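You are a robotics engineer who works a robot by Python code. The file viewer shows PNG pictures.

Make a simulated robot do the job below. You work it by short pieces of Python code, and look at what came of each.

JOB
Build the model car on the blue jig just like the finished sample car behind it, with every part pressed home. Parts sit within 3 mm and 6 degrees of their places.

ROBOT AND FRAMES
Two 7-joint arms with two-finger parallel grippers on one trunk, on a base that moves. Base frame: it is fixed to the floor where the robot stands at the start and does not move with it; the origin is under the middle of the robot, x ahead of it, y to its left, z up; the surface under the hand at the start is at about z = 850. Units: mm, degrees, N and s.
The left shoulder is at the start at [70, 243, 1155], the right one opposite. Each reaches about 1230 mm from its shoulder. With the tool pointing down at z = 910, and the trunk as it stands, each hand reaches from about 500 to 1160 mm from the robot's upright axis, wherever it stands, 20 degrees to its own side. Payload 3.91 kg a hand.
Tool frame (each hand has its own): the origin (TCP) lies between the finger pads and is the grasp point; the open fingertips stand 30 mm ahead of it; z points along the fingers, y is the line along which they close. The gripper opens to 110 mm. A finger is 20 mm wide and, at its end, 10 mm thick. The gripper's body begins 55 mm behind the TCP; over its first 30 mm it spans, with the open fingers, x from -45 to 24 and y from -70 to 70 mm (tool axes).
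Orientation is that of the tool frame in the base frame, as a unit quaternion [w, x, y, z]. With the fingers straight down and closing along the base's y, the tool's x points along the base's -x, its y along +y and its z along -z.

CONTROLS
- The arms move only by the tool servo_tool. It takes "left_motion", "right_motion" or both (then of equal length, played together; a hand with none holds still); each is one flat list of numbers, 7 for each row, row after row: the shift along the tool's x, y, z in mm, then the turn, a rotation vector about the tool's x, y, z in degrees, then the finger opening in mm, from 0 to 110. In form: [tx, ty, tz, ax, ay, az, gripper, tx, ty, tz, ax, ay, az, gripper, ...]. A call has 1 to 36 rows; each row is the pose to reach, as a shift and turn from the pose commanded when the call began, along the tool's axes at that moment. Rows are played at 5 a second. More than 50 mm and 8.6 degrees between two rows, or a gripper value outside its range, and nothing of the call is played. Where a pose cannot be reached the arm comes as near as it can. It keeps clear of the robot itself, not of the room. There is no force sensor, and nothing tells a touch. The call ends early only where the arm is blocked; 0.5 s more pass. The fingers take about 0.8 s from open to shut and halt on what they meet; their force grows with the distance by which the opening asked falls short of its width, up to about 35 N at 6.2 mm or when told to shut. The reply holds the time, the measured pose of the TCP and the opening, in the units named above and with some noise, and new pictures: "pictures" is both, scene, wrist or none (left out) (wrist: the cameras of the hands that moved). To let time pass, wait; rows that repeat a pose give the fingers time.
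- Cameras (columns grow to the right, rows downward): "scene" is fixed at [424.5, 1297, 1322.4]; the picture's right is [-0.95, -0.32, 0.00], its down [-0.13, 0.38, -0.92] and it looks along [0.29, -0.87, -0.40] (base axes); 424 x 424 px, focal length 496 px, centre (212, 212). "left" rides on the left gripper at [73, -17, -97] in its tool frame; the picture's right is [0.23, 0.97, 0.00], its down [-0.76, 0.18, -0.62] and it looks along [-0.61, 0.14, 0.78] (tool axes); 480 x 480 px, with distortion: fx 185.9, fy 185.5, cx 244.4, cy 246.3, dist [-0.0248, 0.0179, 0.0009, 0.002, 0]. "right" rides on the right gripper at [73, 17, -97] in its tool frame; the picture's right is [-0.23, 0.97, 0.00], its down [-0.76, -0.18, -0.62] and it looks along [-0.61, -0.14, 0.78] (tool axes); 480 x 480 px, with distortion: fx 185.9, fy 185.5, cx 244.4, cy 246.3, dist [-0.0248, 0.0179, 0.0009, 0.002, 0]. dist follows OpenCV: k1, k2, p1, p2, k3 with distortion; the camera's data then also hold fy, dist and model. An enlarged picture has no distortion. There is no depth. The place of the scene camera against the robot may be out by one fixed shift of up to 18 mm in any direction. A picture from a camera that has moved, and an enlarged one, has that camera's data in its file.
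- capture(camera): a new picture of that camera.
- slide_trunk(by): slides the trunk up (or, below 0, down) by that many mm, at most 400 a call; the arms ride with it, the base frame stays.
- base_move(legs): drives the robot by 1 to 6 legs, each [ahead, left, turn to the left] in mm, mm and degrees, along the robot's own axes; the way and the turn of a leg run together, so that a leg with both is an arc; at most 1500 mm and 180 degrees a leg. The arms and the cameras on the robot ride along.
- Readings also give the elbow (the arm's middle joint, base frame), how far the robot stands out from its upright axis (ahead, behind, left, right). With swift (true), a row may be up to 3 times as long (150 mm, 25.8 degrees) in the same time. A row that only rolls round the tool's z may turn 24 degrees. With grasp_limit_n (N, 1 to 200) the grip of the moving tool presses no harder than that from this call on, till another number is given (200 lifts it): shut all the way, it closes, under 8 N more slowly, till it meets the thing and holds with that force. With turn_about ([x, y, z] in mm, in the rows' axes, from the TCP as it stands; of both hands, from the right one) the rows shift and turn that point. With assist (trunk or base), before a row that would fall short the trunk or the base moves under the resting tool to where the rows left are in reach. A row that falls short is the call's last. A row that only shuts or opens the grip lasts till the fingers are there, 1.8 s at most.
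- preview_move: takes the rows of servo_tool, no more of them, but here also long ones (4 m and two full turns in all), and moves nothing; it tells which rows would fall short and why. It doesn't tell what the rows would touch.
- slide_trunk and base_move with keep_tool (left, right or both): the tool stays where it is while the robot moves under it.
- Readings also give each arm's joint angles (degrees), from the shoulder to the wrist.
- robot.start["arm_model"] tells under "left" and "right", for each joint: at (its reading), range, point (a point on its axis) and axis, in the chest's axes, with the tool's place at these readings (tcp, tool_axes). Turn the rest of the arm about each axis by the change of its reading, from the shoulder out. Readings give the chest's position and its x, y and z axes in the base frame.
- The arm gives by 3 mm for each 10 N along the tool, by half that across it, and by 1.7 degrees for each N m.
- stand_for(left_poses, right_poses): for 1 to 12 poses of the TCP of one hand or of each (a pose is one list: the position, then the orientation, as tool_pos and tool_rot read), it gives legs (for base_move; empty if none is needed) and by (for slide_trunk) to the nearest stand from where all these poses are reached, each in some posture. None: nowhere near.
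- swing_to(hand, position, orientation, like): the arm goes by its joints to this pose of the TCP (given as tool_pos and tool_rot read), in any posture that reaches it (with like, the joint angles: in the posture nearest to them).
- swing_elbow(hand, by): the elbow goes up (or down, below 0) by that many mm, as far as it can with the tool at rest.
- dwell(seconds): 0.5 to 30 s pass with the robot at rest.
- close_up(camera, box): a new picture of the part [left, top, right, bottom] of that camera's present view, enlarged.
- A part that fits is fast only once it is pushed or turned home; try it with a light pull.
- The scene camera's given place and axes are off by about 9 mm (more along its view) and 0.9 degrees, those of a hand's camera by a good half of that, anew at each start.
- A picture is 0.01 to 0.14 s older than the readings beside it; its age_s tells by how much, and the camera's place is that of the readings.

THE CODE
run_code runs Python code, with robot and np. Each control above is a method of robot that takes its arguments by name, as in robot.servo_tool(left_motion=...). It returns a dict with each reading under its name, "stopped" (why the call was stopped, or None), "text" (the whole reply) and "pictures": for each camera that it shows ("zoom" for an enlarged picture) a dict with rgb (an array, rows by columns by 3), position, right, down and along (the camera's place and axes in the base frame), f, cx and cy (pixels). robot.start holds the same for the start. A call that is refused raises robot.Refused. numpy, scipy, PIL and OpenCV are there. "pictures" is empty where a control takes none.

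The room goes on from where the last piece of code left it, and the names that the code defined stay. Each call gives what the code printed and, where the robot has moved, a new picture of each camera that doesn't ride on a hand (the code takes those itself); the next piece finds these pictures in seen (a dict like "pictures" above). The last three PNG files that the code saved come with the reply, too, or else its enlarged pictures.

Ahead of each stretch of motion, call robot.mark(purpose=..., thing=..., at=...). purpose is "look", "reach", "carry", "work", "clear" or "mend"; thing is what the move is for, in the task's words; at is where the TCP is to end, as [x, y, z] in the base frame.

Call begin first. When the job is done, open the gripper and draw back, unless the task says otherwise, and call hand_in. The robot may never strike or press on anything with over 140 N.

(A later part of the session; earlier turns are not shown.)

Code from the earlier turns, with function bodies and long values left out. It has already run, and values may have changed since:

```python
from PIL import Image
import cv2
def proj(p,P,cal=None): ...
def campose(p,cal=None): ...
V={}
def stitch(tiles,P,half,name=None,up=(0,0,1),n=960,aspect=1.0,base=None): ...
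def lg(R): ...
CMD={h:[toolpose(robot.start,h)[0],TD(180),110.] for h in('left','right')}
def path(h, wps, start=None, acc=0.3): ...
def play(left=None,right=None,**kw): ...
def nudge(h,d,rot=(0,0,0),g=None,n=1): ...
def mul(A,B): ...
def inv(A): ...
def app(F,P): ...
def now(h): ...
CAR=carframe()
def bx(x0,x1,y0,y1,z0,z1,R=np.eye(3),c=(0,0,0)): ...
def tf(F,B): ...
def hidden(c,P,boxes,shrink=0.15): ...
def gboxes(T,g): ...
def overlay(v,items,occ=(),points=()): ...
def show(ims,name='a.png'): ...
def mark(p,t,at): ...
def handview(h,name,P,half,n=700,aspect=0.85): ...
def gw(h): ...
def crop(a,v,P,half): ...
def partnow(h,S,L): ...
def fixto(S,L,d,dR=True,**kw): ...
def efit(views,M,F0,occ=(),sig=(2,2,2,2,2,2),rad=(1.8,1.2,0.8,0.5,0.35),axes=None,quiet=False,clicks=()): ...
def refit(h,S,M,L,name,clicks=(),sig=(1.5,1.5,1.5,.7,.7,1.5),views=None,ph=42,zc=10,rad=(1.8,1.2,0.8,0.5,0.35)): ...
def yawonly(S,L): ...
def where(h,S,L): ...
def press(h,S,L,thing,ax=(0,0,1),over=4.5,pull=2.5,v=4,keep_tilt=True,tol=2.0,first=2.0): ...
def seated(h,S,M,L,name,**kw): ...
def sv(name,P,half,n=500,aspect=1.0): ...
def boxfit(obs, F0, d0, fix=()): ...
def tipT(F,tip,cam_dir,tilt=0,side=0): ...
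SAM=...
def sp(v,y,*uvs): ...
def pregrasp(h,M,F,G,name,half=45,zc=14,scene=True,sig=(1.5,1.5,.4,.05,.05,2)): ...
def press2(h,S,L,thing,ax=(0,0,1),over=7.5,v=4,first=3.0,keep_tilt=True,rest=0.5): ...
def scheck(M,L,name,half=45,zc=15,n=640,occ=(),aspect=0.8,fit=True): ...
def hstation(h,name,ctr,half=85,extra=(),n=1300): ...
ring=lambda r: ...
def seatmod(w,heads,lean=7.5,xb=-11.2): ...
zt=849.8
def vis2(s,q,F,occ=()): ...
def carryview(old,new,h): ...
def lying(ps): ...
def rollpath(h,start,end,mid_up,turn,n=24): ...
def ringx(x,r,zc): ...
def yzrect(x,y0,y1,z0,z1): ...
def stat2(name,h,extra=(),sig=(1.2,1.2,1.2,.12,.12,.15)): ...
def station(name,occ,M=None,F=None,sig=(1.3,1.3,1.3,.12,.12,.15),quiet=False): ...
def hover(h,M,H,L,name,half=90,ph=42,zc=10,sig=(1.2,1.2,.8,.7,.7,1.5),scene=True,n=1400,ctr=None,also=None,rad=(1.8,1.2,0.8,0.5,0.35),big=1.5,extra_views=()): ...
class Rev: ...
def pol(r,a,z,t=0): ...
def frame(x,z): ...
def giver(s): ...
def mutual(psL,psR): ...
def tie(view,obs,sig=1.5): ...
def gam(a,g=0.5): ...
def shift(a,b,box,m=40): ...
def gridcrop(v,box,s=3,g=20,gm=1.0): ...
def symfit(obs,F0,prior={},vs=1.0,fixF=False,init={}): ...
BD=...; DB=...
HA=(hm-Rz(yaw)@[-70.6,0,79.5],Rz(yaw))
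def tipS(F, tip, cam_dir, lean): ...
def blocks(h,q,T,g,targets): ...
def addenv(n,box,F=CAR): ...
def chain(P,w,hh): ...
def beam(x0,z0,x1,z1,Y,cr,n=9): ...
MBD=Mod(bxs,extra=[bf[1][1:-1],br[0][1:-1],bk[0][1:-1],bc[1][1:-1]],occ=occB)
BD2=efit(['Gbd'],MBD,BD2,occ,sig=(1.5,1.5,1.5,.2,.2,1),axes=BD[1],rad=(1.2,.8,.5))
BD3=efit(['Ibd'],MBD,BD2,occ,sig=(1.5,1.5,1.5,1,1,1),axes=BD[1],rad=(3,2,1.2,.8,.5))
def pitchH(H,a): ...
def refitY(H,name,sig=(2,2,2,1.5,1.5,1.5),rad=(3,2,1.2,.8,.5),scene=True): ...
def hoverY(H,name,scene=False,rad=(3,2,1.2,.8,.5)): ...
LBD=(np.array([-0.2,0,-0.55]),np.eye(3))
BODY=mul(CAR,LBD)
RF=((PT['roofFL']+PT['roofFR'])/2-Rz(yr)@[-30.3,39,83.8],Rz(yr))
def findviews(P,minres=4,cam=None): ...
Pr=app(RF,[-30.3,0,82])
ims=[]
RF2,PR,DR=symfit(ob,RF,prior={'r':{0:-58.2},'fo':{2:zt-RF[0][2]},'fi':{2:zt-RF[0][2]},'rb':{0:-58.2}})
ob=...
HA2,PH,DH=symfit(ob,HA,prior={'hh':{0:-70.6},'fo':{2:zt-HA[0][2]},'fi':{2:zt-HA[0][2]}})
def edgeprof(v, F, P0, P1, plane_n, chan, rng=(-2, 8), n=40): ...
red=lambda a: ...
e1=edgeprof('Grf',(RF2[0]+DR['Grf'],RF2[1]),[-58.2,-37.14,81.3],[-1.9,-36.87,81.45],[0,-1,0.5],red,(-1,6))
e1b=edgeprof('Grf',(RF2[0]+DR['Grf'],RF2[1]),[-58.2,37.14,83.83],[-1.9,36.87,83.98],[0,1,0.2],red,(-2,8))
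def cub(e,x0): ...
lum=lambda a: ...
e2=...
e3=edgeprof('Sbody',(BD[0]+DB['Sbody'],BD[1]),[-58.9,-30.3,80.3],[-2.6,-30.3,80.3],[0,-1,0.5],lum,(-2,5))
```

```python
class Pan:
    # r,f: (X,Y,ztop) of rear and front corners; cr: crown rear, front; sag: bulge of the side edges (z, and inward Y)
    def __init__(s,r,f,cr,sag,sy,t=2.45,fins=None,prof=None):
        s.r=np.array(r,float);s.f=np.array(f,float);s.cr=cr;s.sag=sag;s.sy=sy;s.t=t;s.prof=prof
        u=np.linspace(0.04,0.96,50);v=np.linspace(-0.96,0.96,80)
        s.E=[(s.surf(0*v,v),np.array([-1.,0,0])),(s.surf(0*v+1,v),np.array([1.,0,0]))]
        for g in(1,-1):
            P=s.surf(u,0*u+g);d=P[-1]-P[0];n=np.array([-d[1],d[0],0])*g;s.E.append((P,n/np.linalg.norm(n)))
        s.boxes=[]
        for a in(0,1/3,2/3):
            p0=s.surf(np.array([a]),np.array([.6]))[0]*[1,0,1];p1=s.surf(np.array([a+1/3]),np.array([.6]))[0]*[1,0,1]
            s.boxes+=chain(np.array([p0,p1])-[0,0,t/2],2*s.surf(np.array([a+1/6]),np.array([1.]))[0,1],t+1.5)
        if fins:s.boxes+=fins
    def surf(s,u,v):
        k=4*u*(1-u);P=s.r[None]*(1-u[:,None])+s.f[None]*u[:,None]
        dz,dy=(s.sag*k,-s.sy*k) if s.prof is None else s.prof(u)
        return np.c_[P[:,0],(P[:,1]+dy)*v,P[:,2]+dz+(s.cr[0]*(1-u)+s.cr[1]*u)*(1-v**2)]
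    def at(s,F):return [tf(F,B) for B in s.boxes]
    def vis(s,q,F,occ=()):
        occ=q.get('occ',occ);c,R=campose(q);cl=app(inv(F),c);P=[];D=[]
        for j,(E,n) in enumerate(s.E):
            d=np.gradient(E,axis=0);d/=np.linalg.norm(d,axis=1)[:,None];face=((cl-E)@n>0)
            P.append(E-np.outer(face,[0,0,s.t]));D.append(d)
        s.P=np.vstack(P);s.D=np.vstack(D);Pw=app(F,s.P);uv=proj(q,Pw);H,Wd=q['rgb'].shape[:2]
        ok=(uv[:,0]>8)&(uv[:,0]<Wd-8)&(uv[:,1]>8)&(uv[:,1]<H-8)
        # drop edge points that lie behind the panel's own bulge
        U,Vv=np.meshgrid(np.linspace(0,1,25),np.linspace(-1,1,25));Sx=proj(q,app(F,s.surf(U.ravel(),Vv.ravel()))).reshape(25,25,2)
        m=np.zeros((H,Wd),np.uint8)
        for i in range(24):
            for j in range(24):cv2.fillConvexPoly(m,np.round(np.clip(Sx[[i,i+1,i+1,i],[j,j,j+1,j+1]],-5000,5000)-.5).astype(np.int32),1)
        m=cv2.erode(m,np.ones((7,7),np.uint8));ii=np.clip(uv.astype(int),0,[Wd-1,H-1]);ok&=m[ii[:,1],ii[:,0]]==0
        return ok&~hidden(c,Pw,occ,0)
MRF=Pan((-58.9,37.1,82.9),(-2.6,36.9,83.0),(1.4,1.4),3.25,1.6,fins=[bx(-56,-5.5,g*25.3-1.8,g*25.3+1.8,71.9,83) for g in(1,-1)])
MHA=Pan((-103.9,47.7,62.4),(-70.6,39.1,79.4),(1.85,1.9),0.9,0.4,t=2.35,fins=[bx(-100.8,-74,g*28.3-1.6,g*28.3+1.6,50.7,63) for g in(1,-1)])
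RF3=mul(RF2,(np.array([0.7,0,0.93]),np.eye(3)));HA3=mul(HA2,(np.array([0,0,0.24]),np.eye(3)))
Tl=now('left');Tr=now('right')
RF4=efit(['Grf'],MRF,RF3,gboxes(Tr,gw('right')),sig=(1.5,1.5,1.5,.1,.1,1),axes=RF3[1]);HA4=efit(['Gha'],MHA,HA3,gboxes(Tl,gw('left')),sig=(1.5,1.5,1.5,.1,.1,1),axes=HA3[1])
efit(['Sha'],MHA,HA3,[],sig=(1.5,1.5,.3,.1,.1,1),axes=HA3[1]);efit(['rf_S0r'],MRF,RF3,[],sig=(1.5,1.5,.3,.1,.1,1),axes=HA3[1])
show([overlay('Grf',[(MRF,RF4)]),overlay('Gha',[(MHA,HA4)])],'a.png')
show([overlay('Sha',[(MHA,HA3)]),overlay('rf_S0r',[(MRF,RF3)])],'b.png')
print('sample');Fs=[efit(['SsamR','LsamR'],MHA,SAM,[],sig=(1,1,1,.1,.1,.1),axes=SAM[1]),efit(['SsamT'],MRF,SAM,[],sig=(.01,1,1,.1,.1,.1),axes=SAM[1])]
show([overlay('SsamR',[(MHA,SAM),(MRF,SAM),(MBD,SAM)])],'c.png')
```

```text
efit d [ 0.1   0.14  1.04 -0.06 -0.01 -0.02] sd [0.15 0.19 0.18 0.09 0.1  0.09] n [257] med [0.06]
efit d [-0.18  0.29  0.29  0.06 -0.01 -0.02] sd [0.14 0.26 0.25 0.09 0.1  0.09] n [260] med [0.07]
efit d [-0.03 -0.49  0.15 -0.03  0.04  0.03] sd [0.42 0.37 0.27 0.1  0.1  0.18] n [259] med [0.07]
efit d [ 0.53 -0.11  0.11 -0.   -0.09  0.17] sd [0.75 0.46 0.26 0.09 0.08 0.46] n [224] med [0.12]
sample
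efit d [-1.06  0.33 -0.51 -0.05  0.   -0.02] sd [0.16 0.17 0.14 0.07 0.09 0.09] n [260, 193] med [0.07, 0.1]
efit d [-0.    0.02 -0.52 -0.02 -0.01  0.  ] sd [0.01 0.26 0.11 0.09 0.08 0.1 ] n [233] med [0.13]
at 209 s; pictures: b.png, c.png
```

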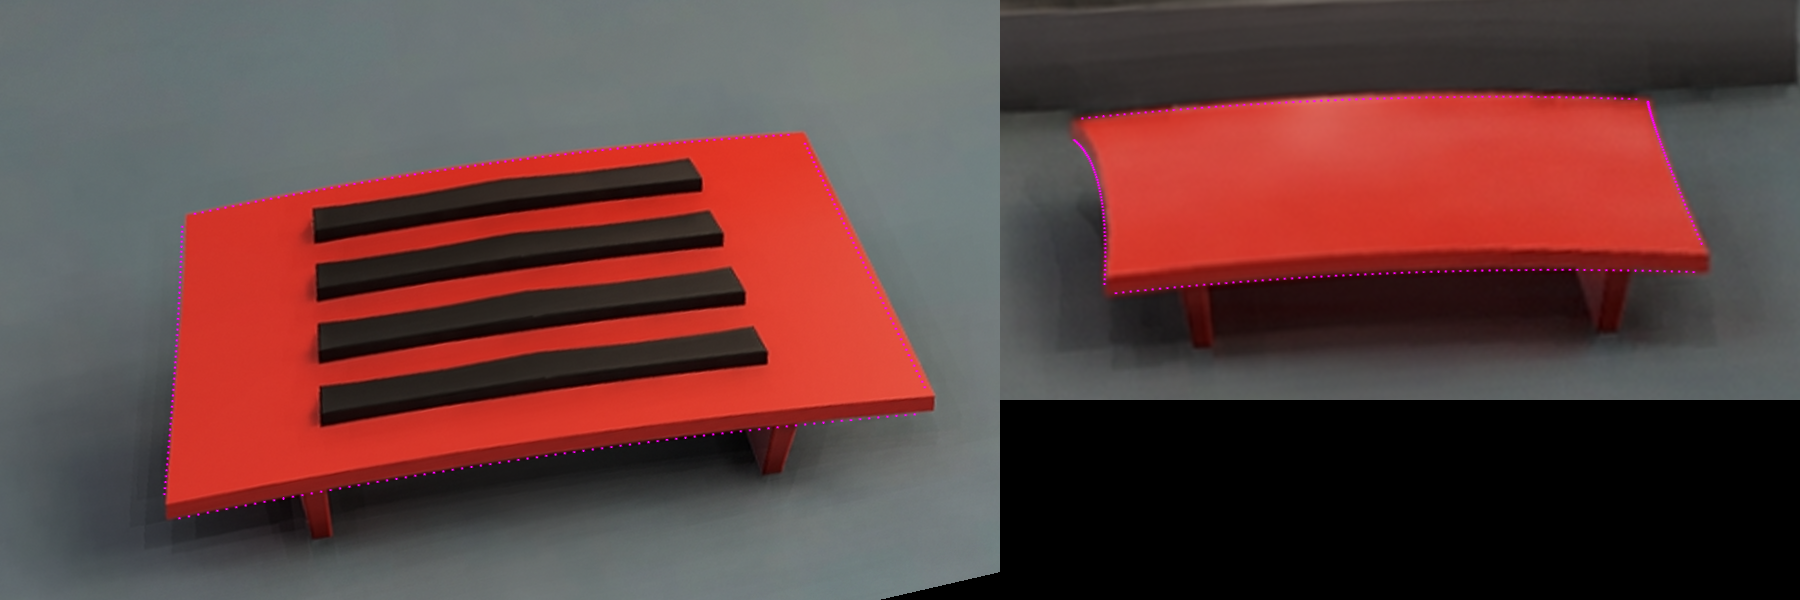

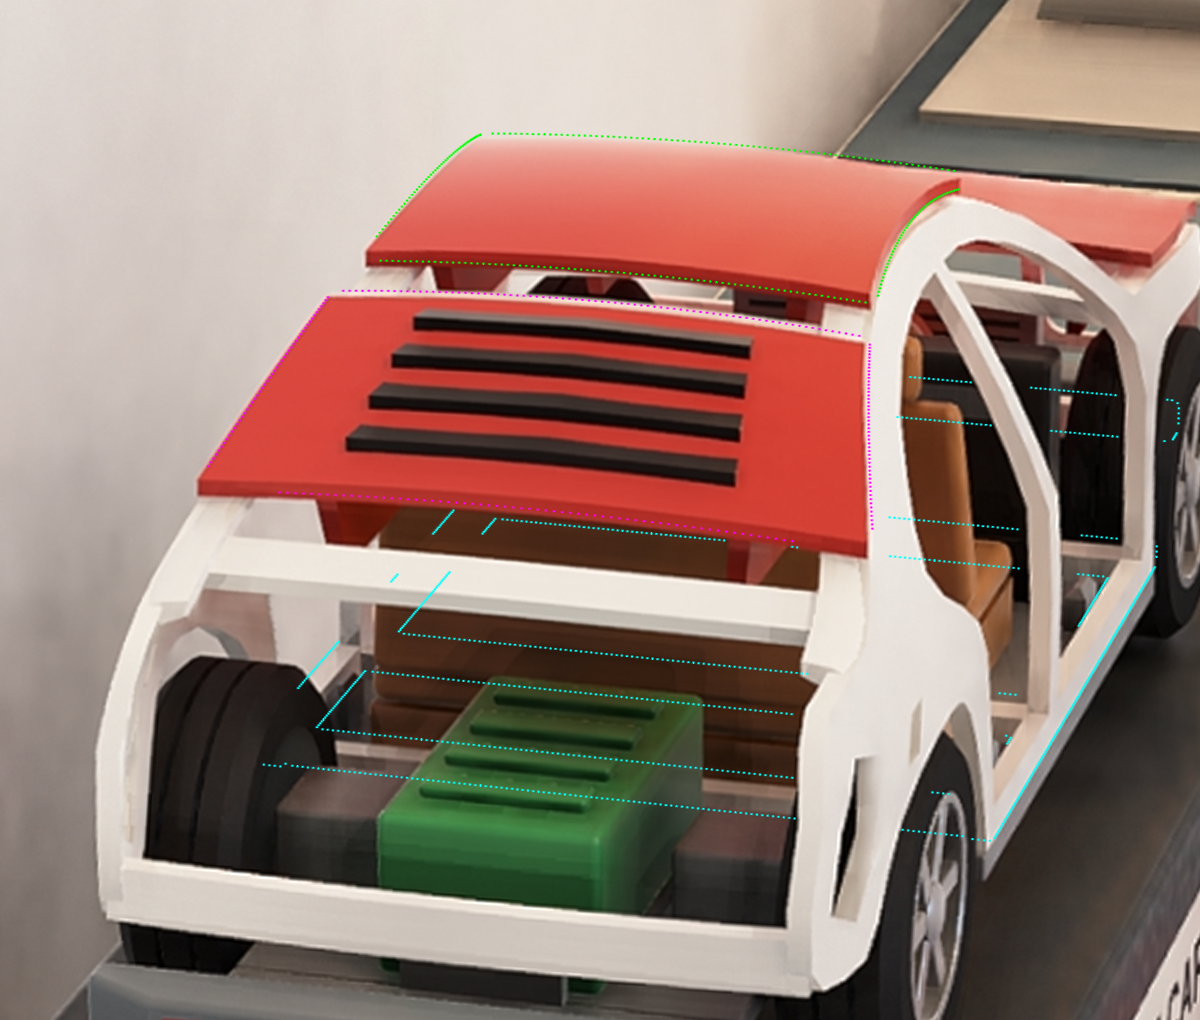

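```python
I3=np.eye(3)
GHl=tipS((np.zeros(3),I3),[-85.9,0,69.15],-90,28);GRl=tipS((np.zeros(3),I3),[-30.75,0,80.2],-90,0)
GH2=mul(HA4,GHl);GR2=mul(RF4,GRl)
cl=CMD['left'];cr=CMD['right']
print((Tl[0]-GH2[0])@GH2[1],(Tr[0]-GR2[0])@GR2[1])
pl_=cl[0]+GH2[0]-Tl[0];pr_=cr[0]+GR2[0]-Tr[0]
psL=path('left',[dict(p=pl_-12*GH2[1][:,2],R=GH2[1]@Tl[1].T@cl[1],g=46,v=16,r=5),dict(p=pl_,v=7)])
psR=path('right',[dict(p=pr_-12*GR2[1][:,2],R=GR2[1]@Tr[1].T@cr[1],g=64,v=16,r=5),dict(p=pr_,v=7)])
mark('reach','hatch (left hand); roof panel (right hand)',GH2[0])
play(left=psL,right=psR)
def panfit(h,M,Fe,name,P,half=62,sig=(1.5,1.5,1.5,.15,.15,1),Gl=None,rad=(2.5,1.8,1.2,.8,.5,.35)):
    T=now(h);handview(h,name,app(Fe,P),half,n=1000,aspect=0.9);occ=gboxes(T,gw(h))
    F=efit([name],M,Fe,occ,sig=sig,axes=Fe[1],rad=rad);t=mul(inv(F),T)
    if Gl is not None:print(h,'tool - grasp (tool axes)',(t[0]-Gl[0])@Gl[1],'rot',lg(t[1]@Gl[1].T)@Gl[1])
    return F,T,overlay(name,[(M,F)],occ)
HA5,Tl,a=panfit('left',MHA,HA4,'Gha2',[-87,0,70],Gl=GHl)
RF5,Tr,b=panfit('right',MRF,RF4,'Grf2',[-30,0,82],Gl=GRl)
show([a,b])
```

```text
[ -0.23  -0.22 -42.34] [  1.79   0.28 -27.09]
left t 209.9 pos [417.4 771.8 896.2] d [-0.35 -1.56  1.33] drot [ 0.16  0.16 -0.19] grip 45.7 q [74.6, 111.0, -89.8, 104.6, 120.4, -73.5, -2.4] elb [-81.3, 761.3, 1200.5]
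right t 209.9 pos [572.3  27.9 890.3] d [-0.26 -2.04  2.34] drot [-0.12  0.43 -0.25] grip 64.4 q [82.5, 29.5, -91.0, 122.4, -98.1, 89.4, -99.4] elb [553.9, -474.9, 1093.6]
efit d [ 0.67 -0.44 -0.55  0.14 -0.05  0.16] sd [0.17 0.28 0.29 0.11 0.14 0.09] n [260] med [0.1]
left tool - grasp (tool axes) [-0.29 -0.49 -0.19] rot [-0.37  0.22  0.22]
efit d [-0.9  -0.18  0.9  -0.13 -0.05  0.03] sd [0.2  0.23 0.15 0.12 0.14 0.09] n [260] med [0.09]
right tool - grasp (tool axes) [-0.44  0.53 -0.48] rot [-0.13 -0.01  0.27]
at 210 s; pictures: scene, a.png
```

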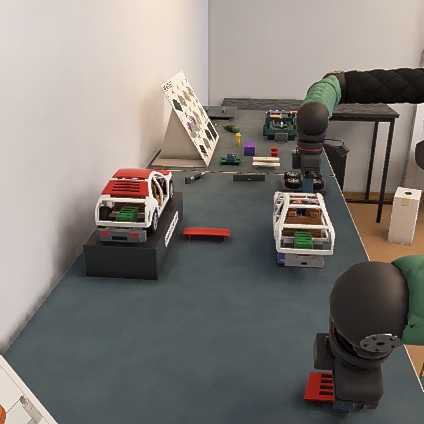

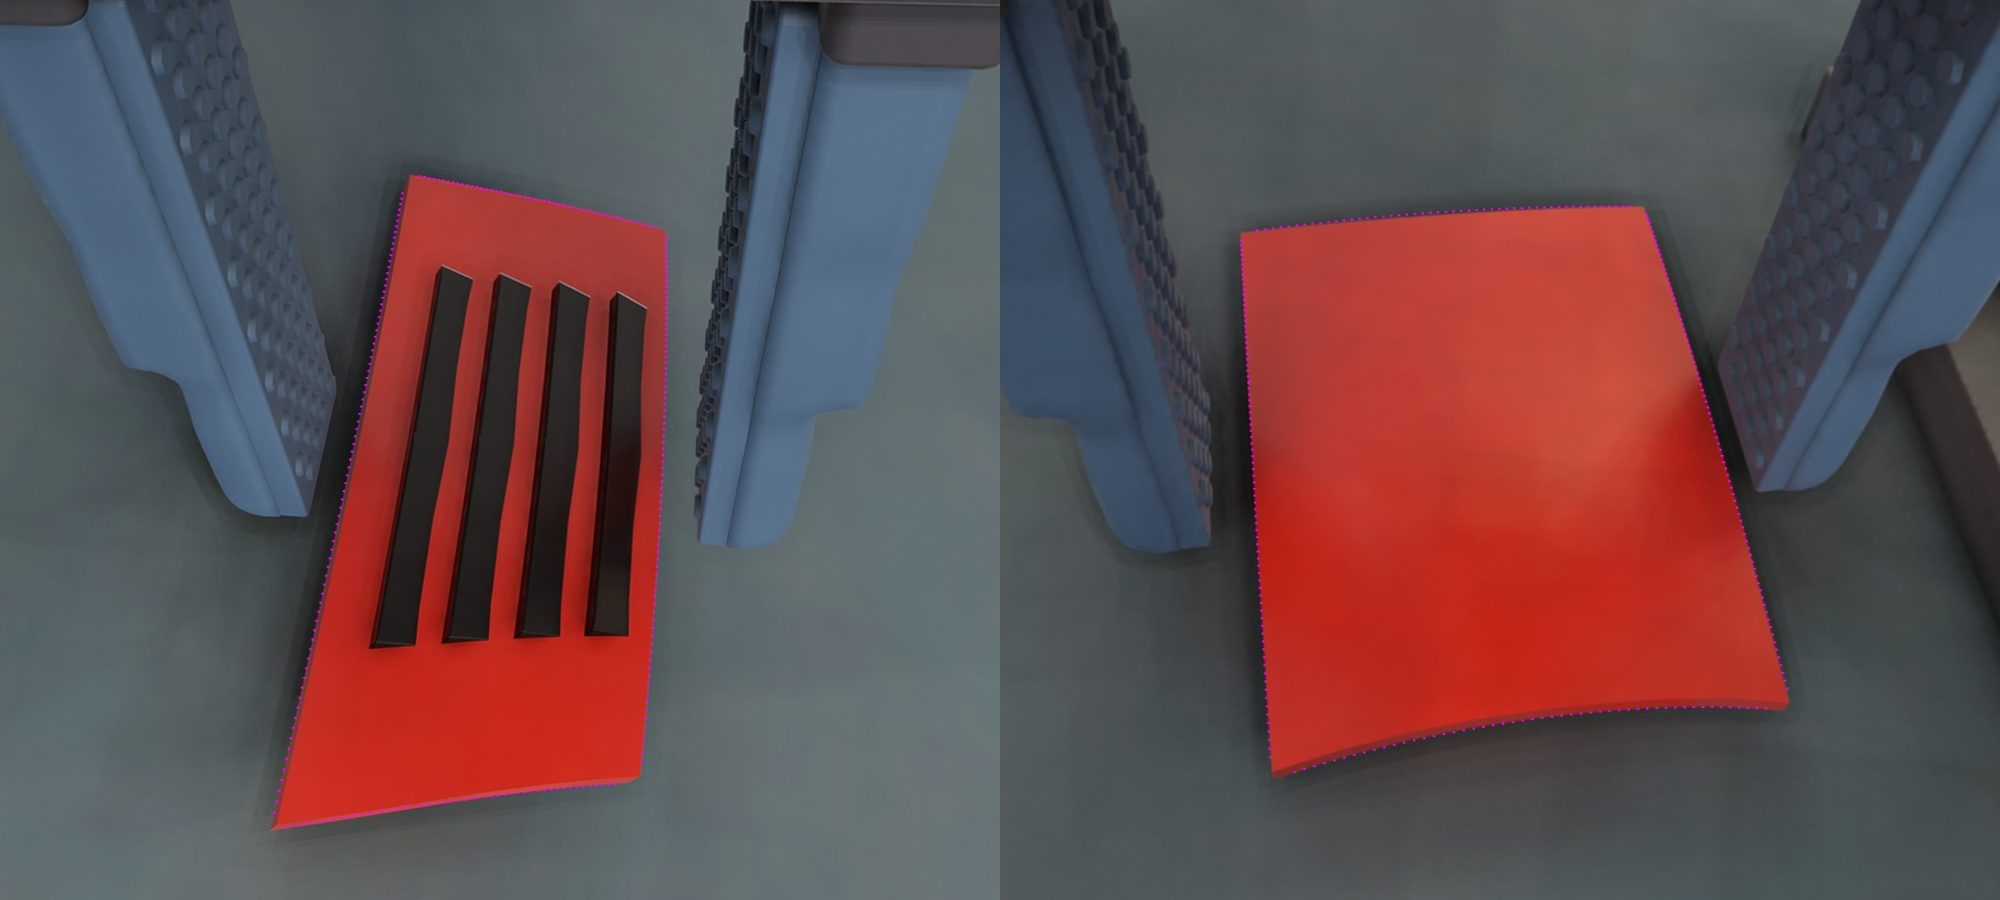

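```python
cl=CMD['left'];cr=CMD['right']
play(left=[(cl[0]+0.3*cl[1][:,2],cl[1],0)],right=[(cr[0]+0.6*cr[1][:,2],cr[1],0)],grasp_limit_n=20)
HA6,Tl,a=panfit('left',MHA,HA5,'Iha',[-87,0,70],Gl=GHl,sig=(1.5,1.5,1.5,.3,1,1))
RF6,Tr,b=panfit('right',MRF,RF5,'Irf',[-30,0,82],Gl=GRl,sig=(1.5,1.5,1.5,.3,1,1))
HH=mul(inv(Tl),HA6);HR=mul(inv(Tr),RF6)
show([a,b])
```

```text
left t 211.2 pos [417.6 771.9 896.6] d [-0.18 -1.33  2.  ] drot [ 0.06  0.03 -0.17] grip 37.6 q [74.5, 111.0, -89.8, 104.5, 120.6, -73.5, -2.6] elb [-83.6, 763.1, 1200.5]
right t 211.2 pos [570.7  28.2 889.3] d [-1.86 -1.74  1.94] drot [-0.07 -0.03 -0.25] grip 55.6 q [82.5, 29.5, -91.1, 122.5, -98.5, 89.4, -99.3] elb [555.5, -476.0, 1095.4]
efit d [ 1.02  0.03  1.02  0.26  0.11 -0.05] sd [0.4  0.35 0.63 0.15 0.36 0.09] n [211] med [0.09]
left tool - grasp (tool axes) [-0.16 -0.07 -0.63] rot [-0.13  0.4   0.08]
efit d [ 0.23 -1.46 -0.5  -0.27 -0.32 -0.05] sd [0.42 0.28 0.17 0.15 0.3  0.09] n [206] med [0.09]
right tool - grasp (tool axes) [ 0.32 -0.34  0.18] rot [-0.32 -0.46  0.22]
at 211 s; pictures: scene, a.png
```

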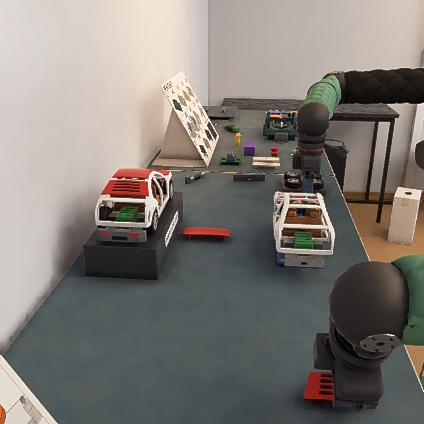

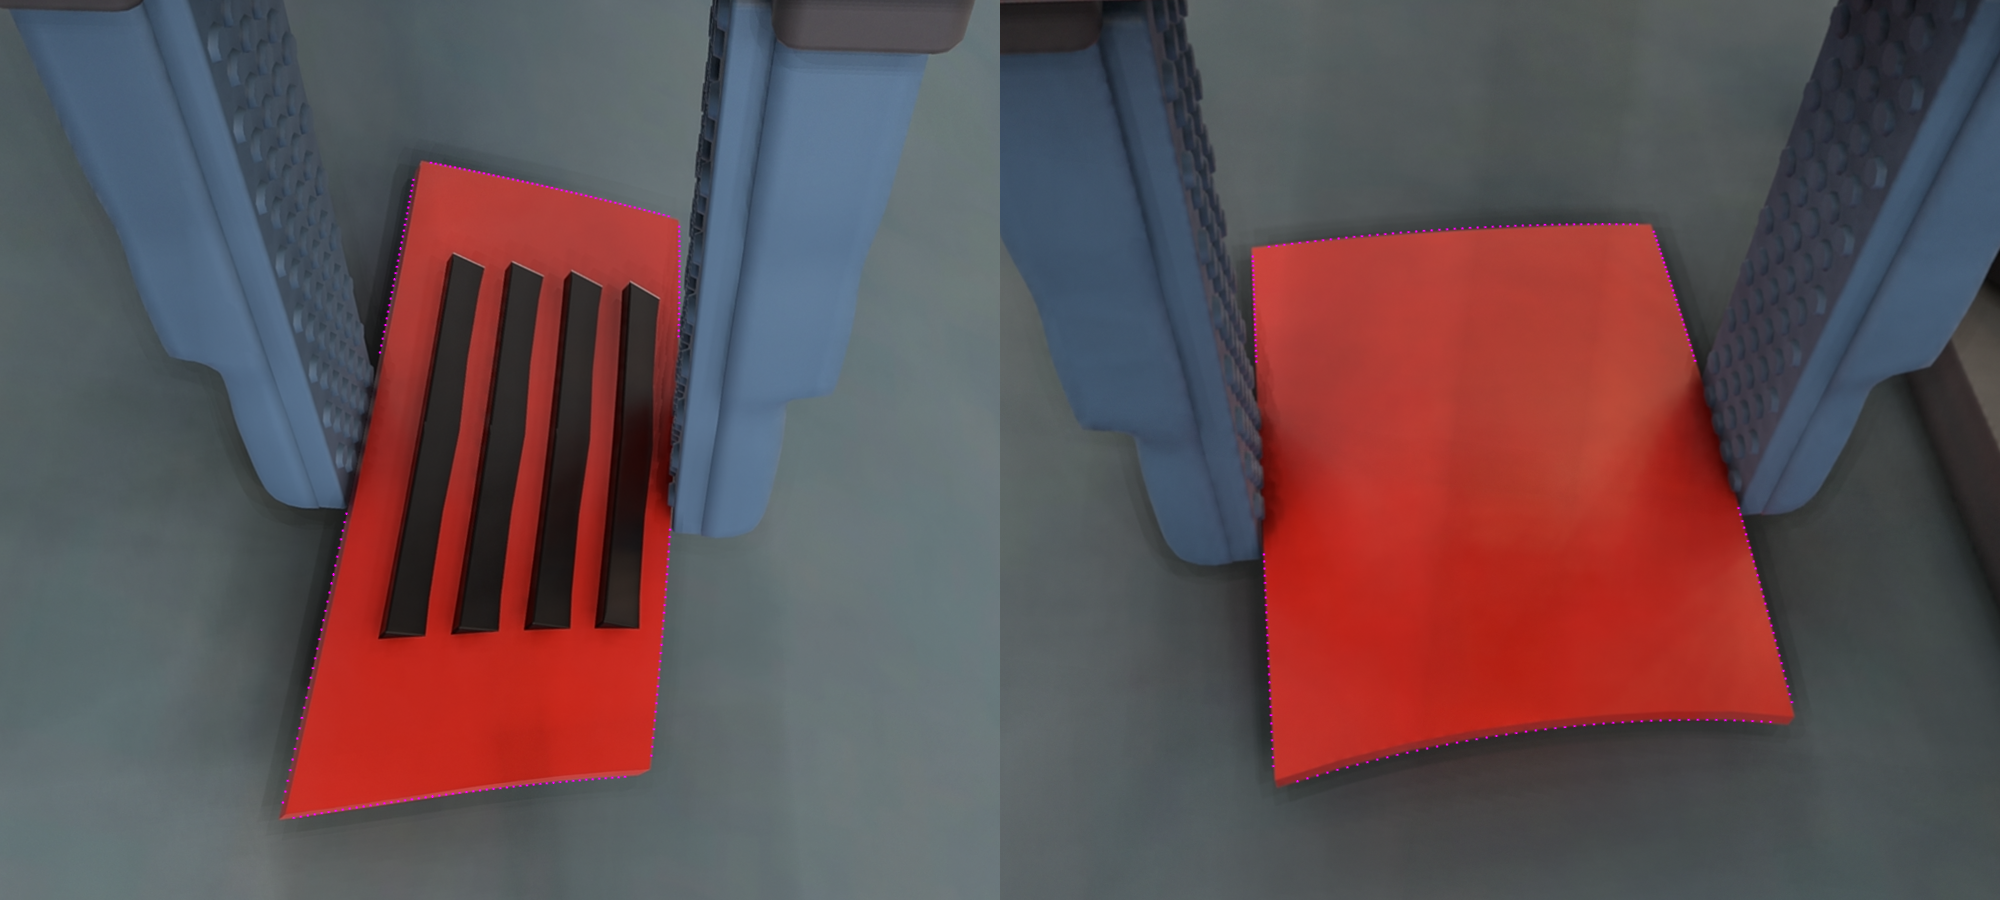

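```python
LHA=(LBD[0]+[0,0,0],I3);LRF=(LBD[0]+[-0.2,0,0],I3)
Th=mul(mul(CAR,LHA),inv(HH))
mark('carry','hatch',Th[0])
play(left=nudge('left',[0,0,8],n=3))
F,Tl,a=panfit('left',MHA,mul(now('left'),HH),'Iha2',[-87,0,70],Gl=GHl,sig=(1.5,1.5,1.5,.3,1,1))
print(mul(inv(F),Tl)[0]-mul(inv(HH),(np.zeros(3),I3))[0])
sv('t0',app(F,[-87,0,65]),55,n=900,aspect=0.7)
show([a,overlay('t0',[(MHA,F)],gboxes(Tl,gw('left')))])
```

```text
left t 212.1 pos [417.3 771.8 902.9] d [-0.48 -1.43  0.3 ] drot [ 0.06  0.03 -0.17] grip 37.6 q [74.6, 111.2, -89.0, 104.7, 120.7, -74.2, -2.2] elb [-83.2, 758.5, 1202.2]
efit d [ 0.16  0.1   0.14  0.06 -0.12  0.01] sd [0.41 0.35 0.65 0.15 0.37 0.09] n [212] med [0.06]
left tool - grasp (tool axes) [-0.19 -0.15 -0.68] rot [-0.26  0.46  0.06]
[0.05 0.03 0.08]
at 212 s; pictures: scene, a.png
```

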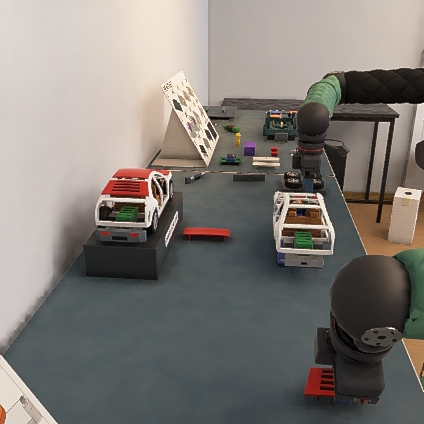

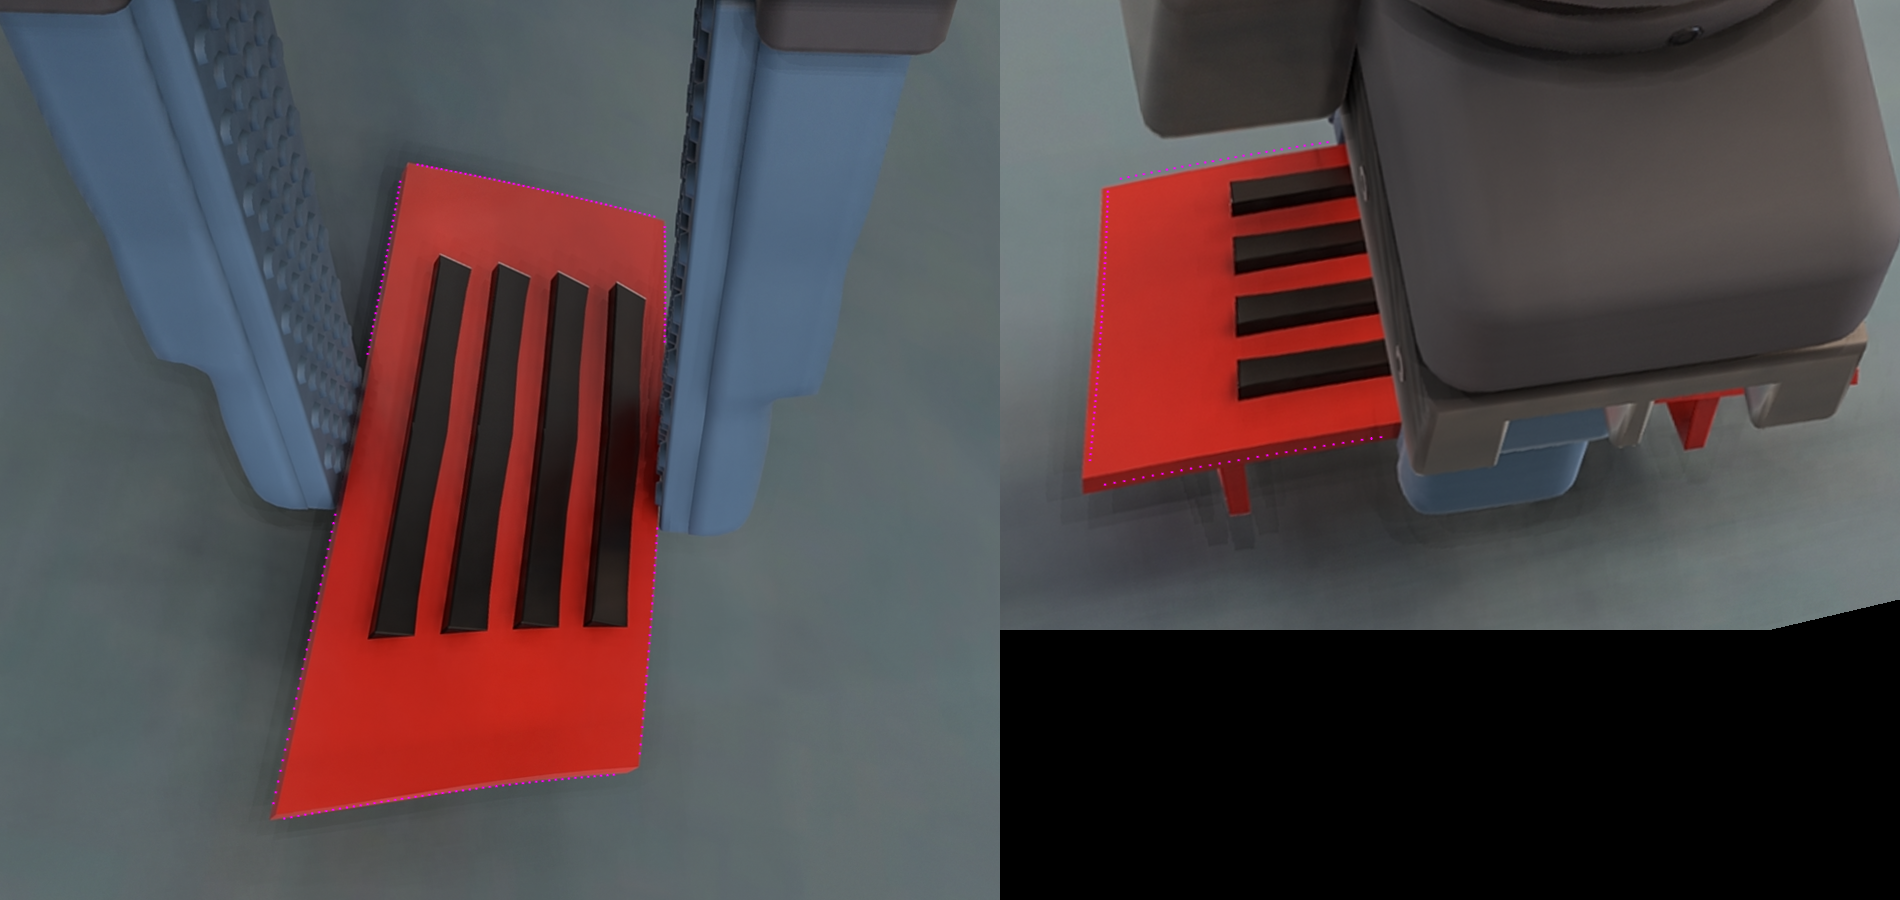

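```python
class Beam:
    def __init__(s,p,Y,n=70):
        s.p=np.array(p,float);s.Y=Y;s.ys=np.linspace(-Y,Y,n)
    def corners(s,p=None):
        x,z,a,w,t,cr=s.p if p is None else p;a=np.radians(a);u=np.array([np.cos(a),0,np.sin(a)]);nn=np.array([-np.sin(a),0,np.cos(a)])
        C=np.c_[np.full(len(s.ys),x),s.ys,z+cr*(1-(s.ys/s.Y)**2)]
        return np.array([C-u*w/2,C+u*w/2,C+u*w/2-nn*t,C-u*w/2-nn*t])
    def pick(s,cl):
        K=s.corners();d=K-cl;m=d.mean(0);ang=(m[None,:,0]*d[...,2]-m[None,:,2]*d[...,0])/(m[None,:,0]*d[...,0]+m[None,:,2]*d[...,2])
        return ang.argmin(0),ang.argmax(0)
    def pts(s,cl,p=None,idx=None):
        K=s.corners(p);i,j=idx or s.pick(cl);r=np.arange(len(s.ys));return np.vstack([K[i,r],K[j,r]])
    def boxes(s):
        K=s.corners().mean(0)[np.linspace(0,len(s.ys)-1,7).astype(int)];x,z,a,w,t,cr=s.p;o=[]
        for p0,p1 in zip(K[:-1],K[1:]):
            y=(p1-p0)/np.linalg.norm(p1-p0);u=np.array([np.cos(np.radians(a)),0,np.sin(np.radians(a))]);u=u-y*(u@y);u/=np.linalg.norm(u)
            o.append(((p0+p1)/2,np.array([u,y,np.cross(u,y)]).T,np.array([w/2,np.linalg.norm(p1-p0)/2+.5,t/2])))
        return o
BM=dict(front=Beam([2.9,78.3,-20,6.2,3.2,0.8],28),rear=Beam([-64.5,78.3,16,6.2,3.2,1.0],28),cowl=Beam([54.7,48.9,-17,6.7,3.2,3.8],42),deck=Beam([-110.4,55.9,25,6.4,3.2,2.5],38),
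 nose=Beam([123,35,0,5,6,0],42),tail=Beam([-141,13,0,5,7,0],44))
sv('Scar',app(CAR,[-30,0,35]),105,n=1300,aspect=0.95)
FV={'Gbd':BD2,'Ibd':BD3,'Sbody':(BD[0]+DB['Sbody'],BD[1]),'R0b':(BD[0]+DB['R0b'],BD[1]),'Scar':BODY,'R2body':(BD[0]+DB['R2body'],BD[1])}
ims=[]
for v in('Ibd','Scar','R2body'):
    cl=app(inv(FV[v]),campose(V[v])[0]);a=V[v]['rgb'].copy()
    for b in BM.values():
        for u in proj(V[v],app(FV[v],b.pts(cl))):cv2.circle(a,(int((u[0]-.5)*16),int((u[1]-.5)*16)),14,(255,0,255),-1,cv2.LINE_AA,4)
    ims.append(a)
show(ims[:1],'a.png');show(ims[1:2],'b.png');show(ims[2:],'c.png')
```

```text
at 212 s; pictures: a.png, b.png, c.png
```

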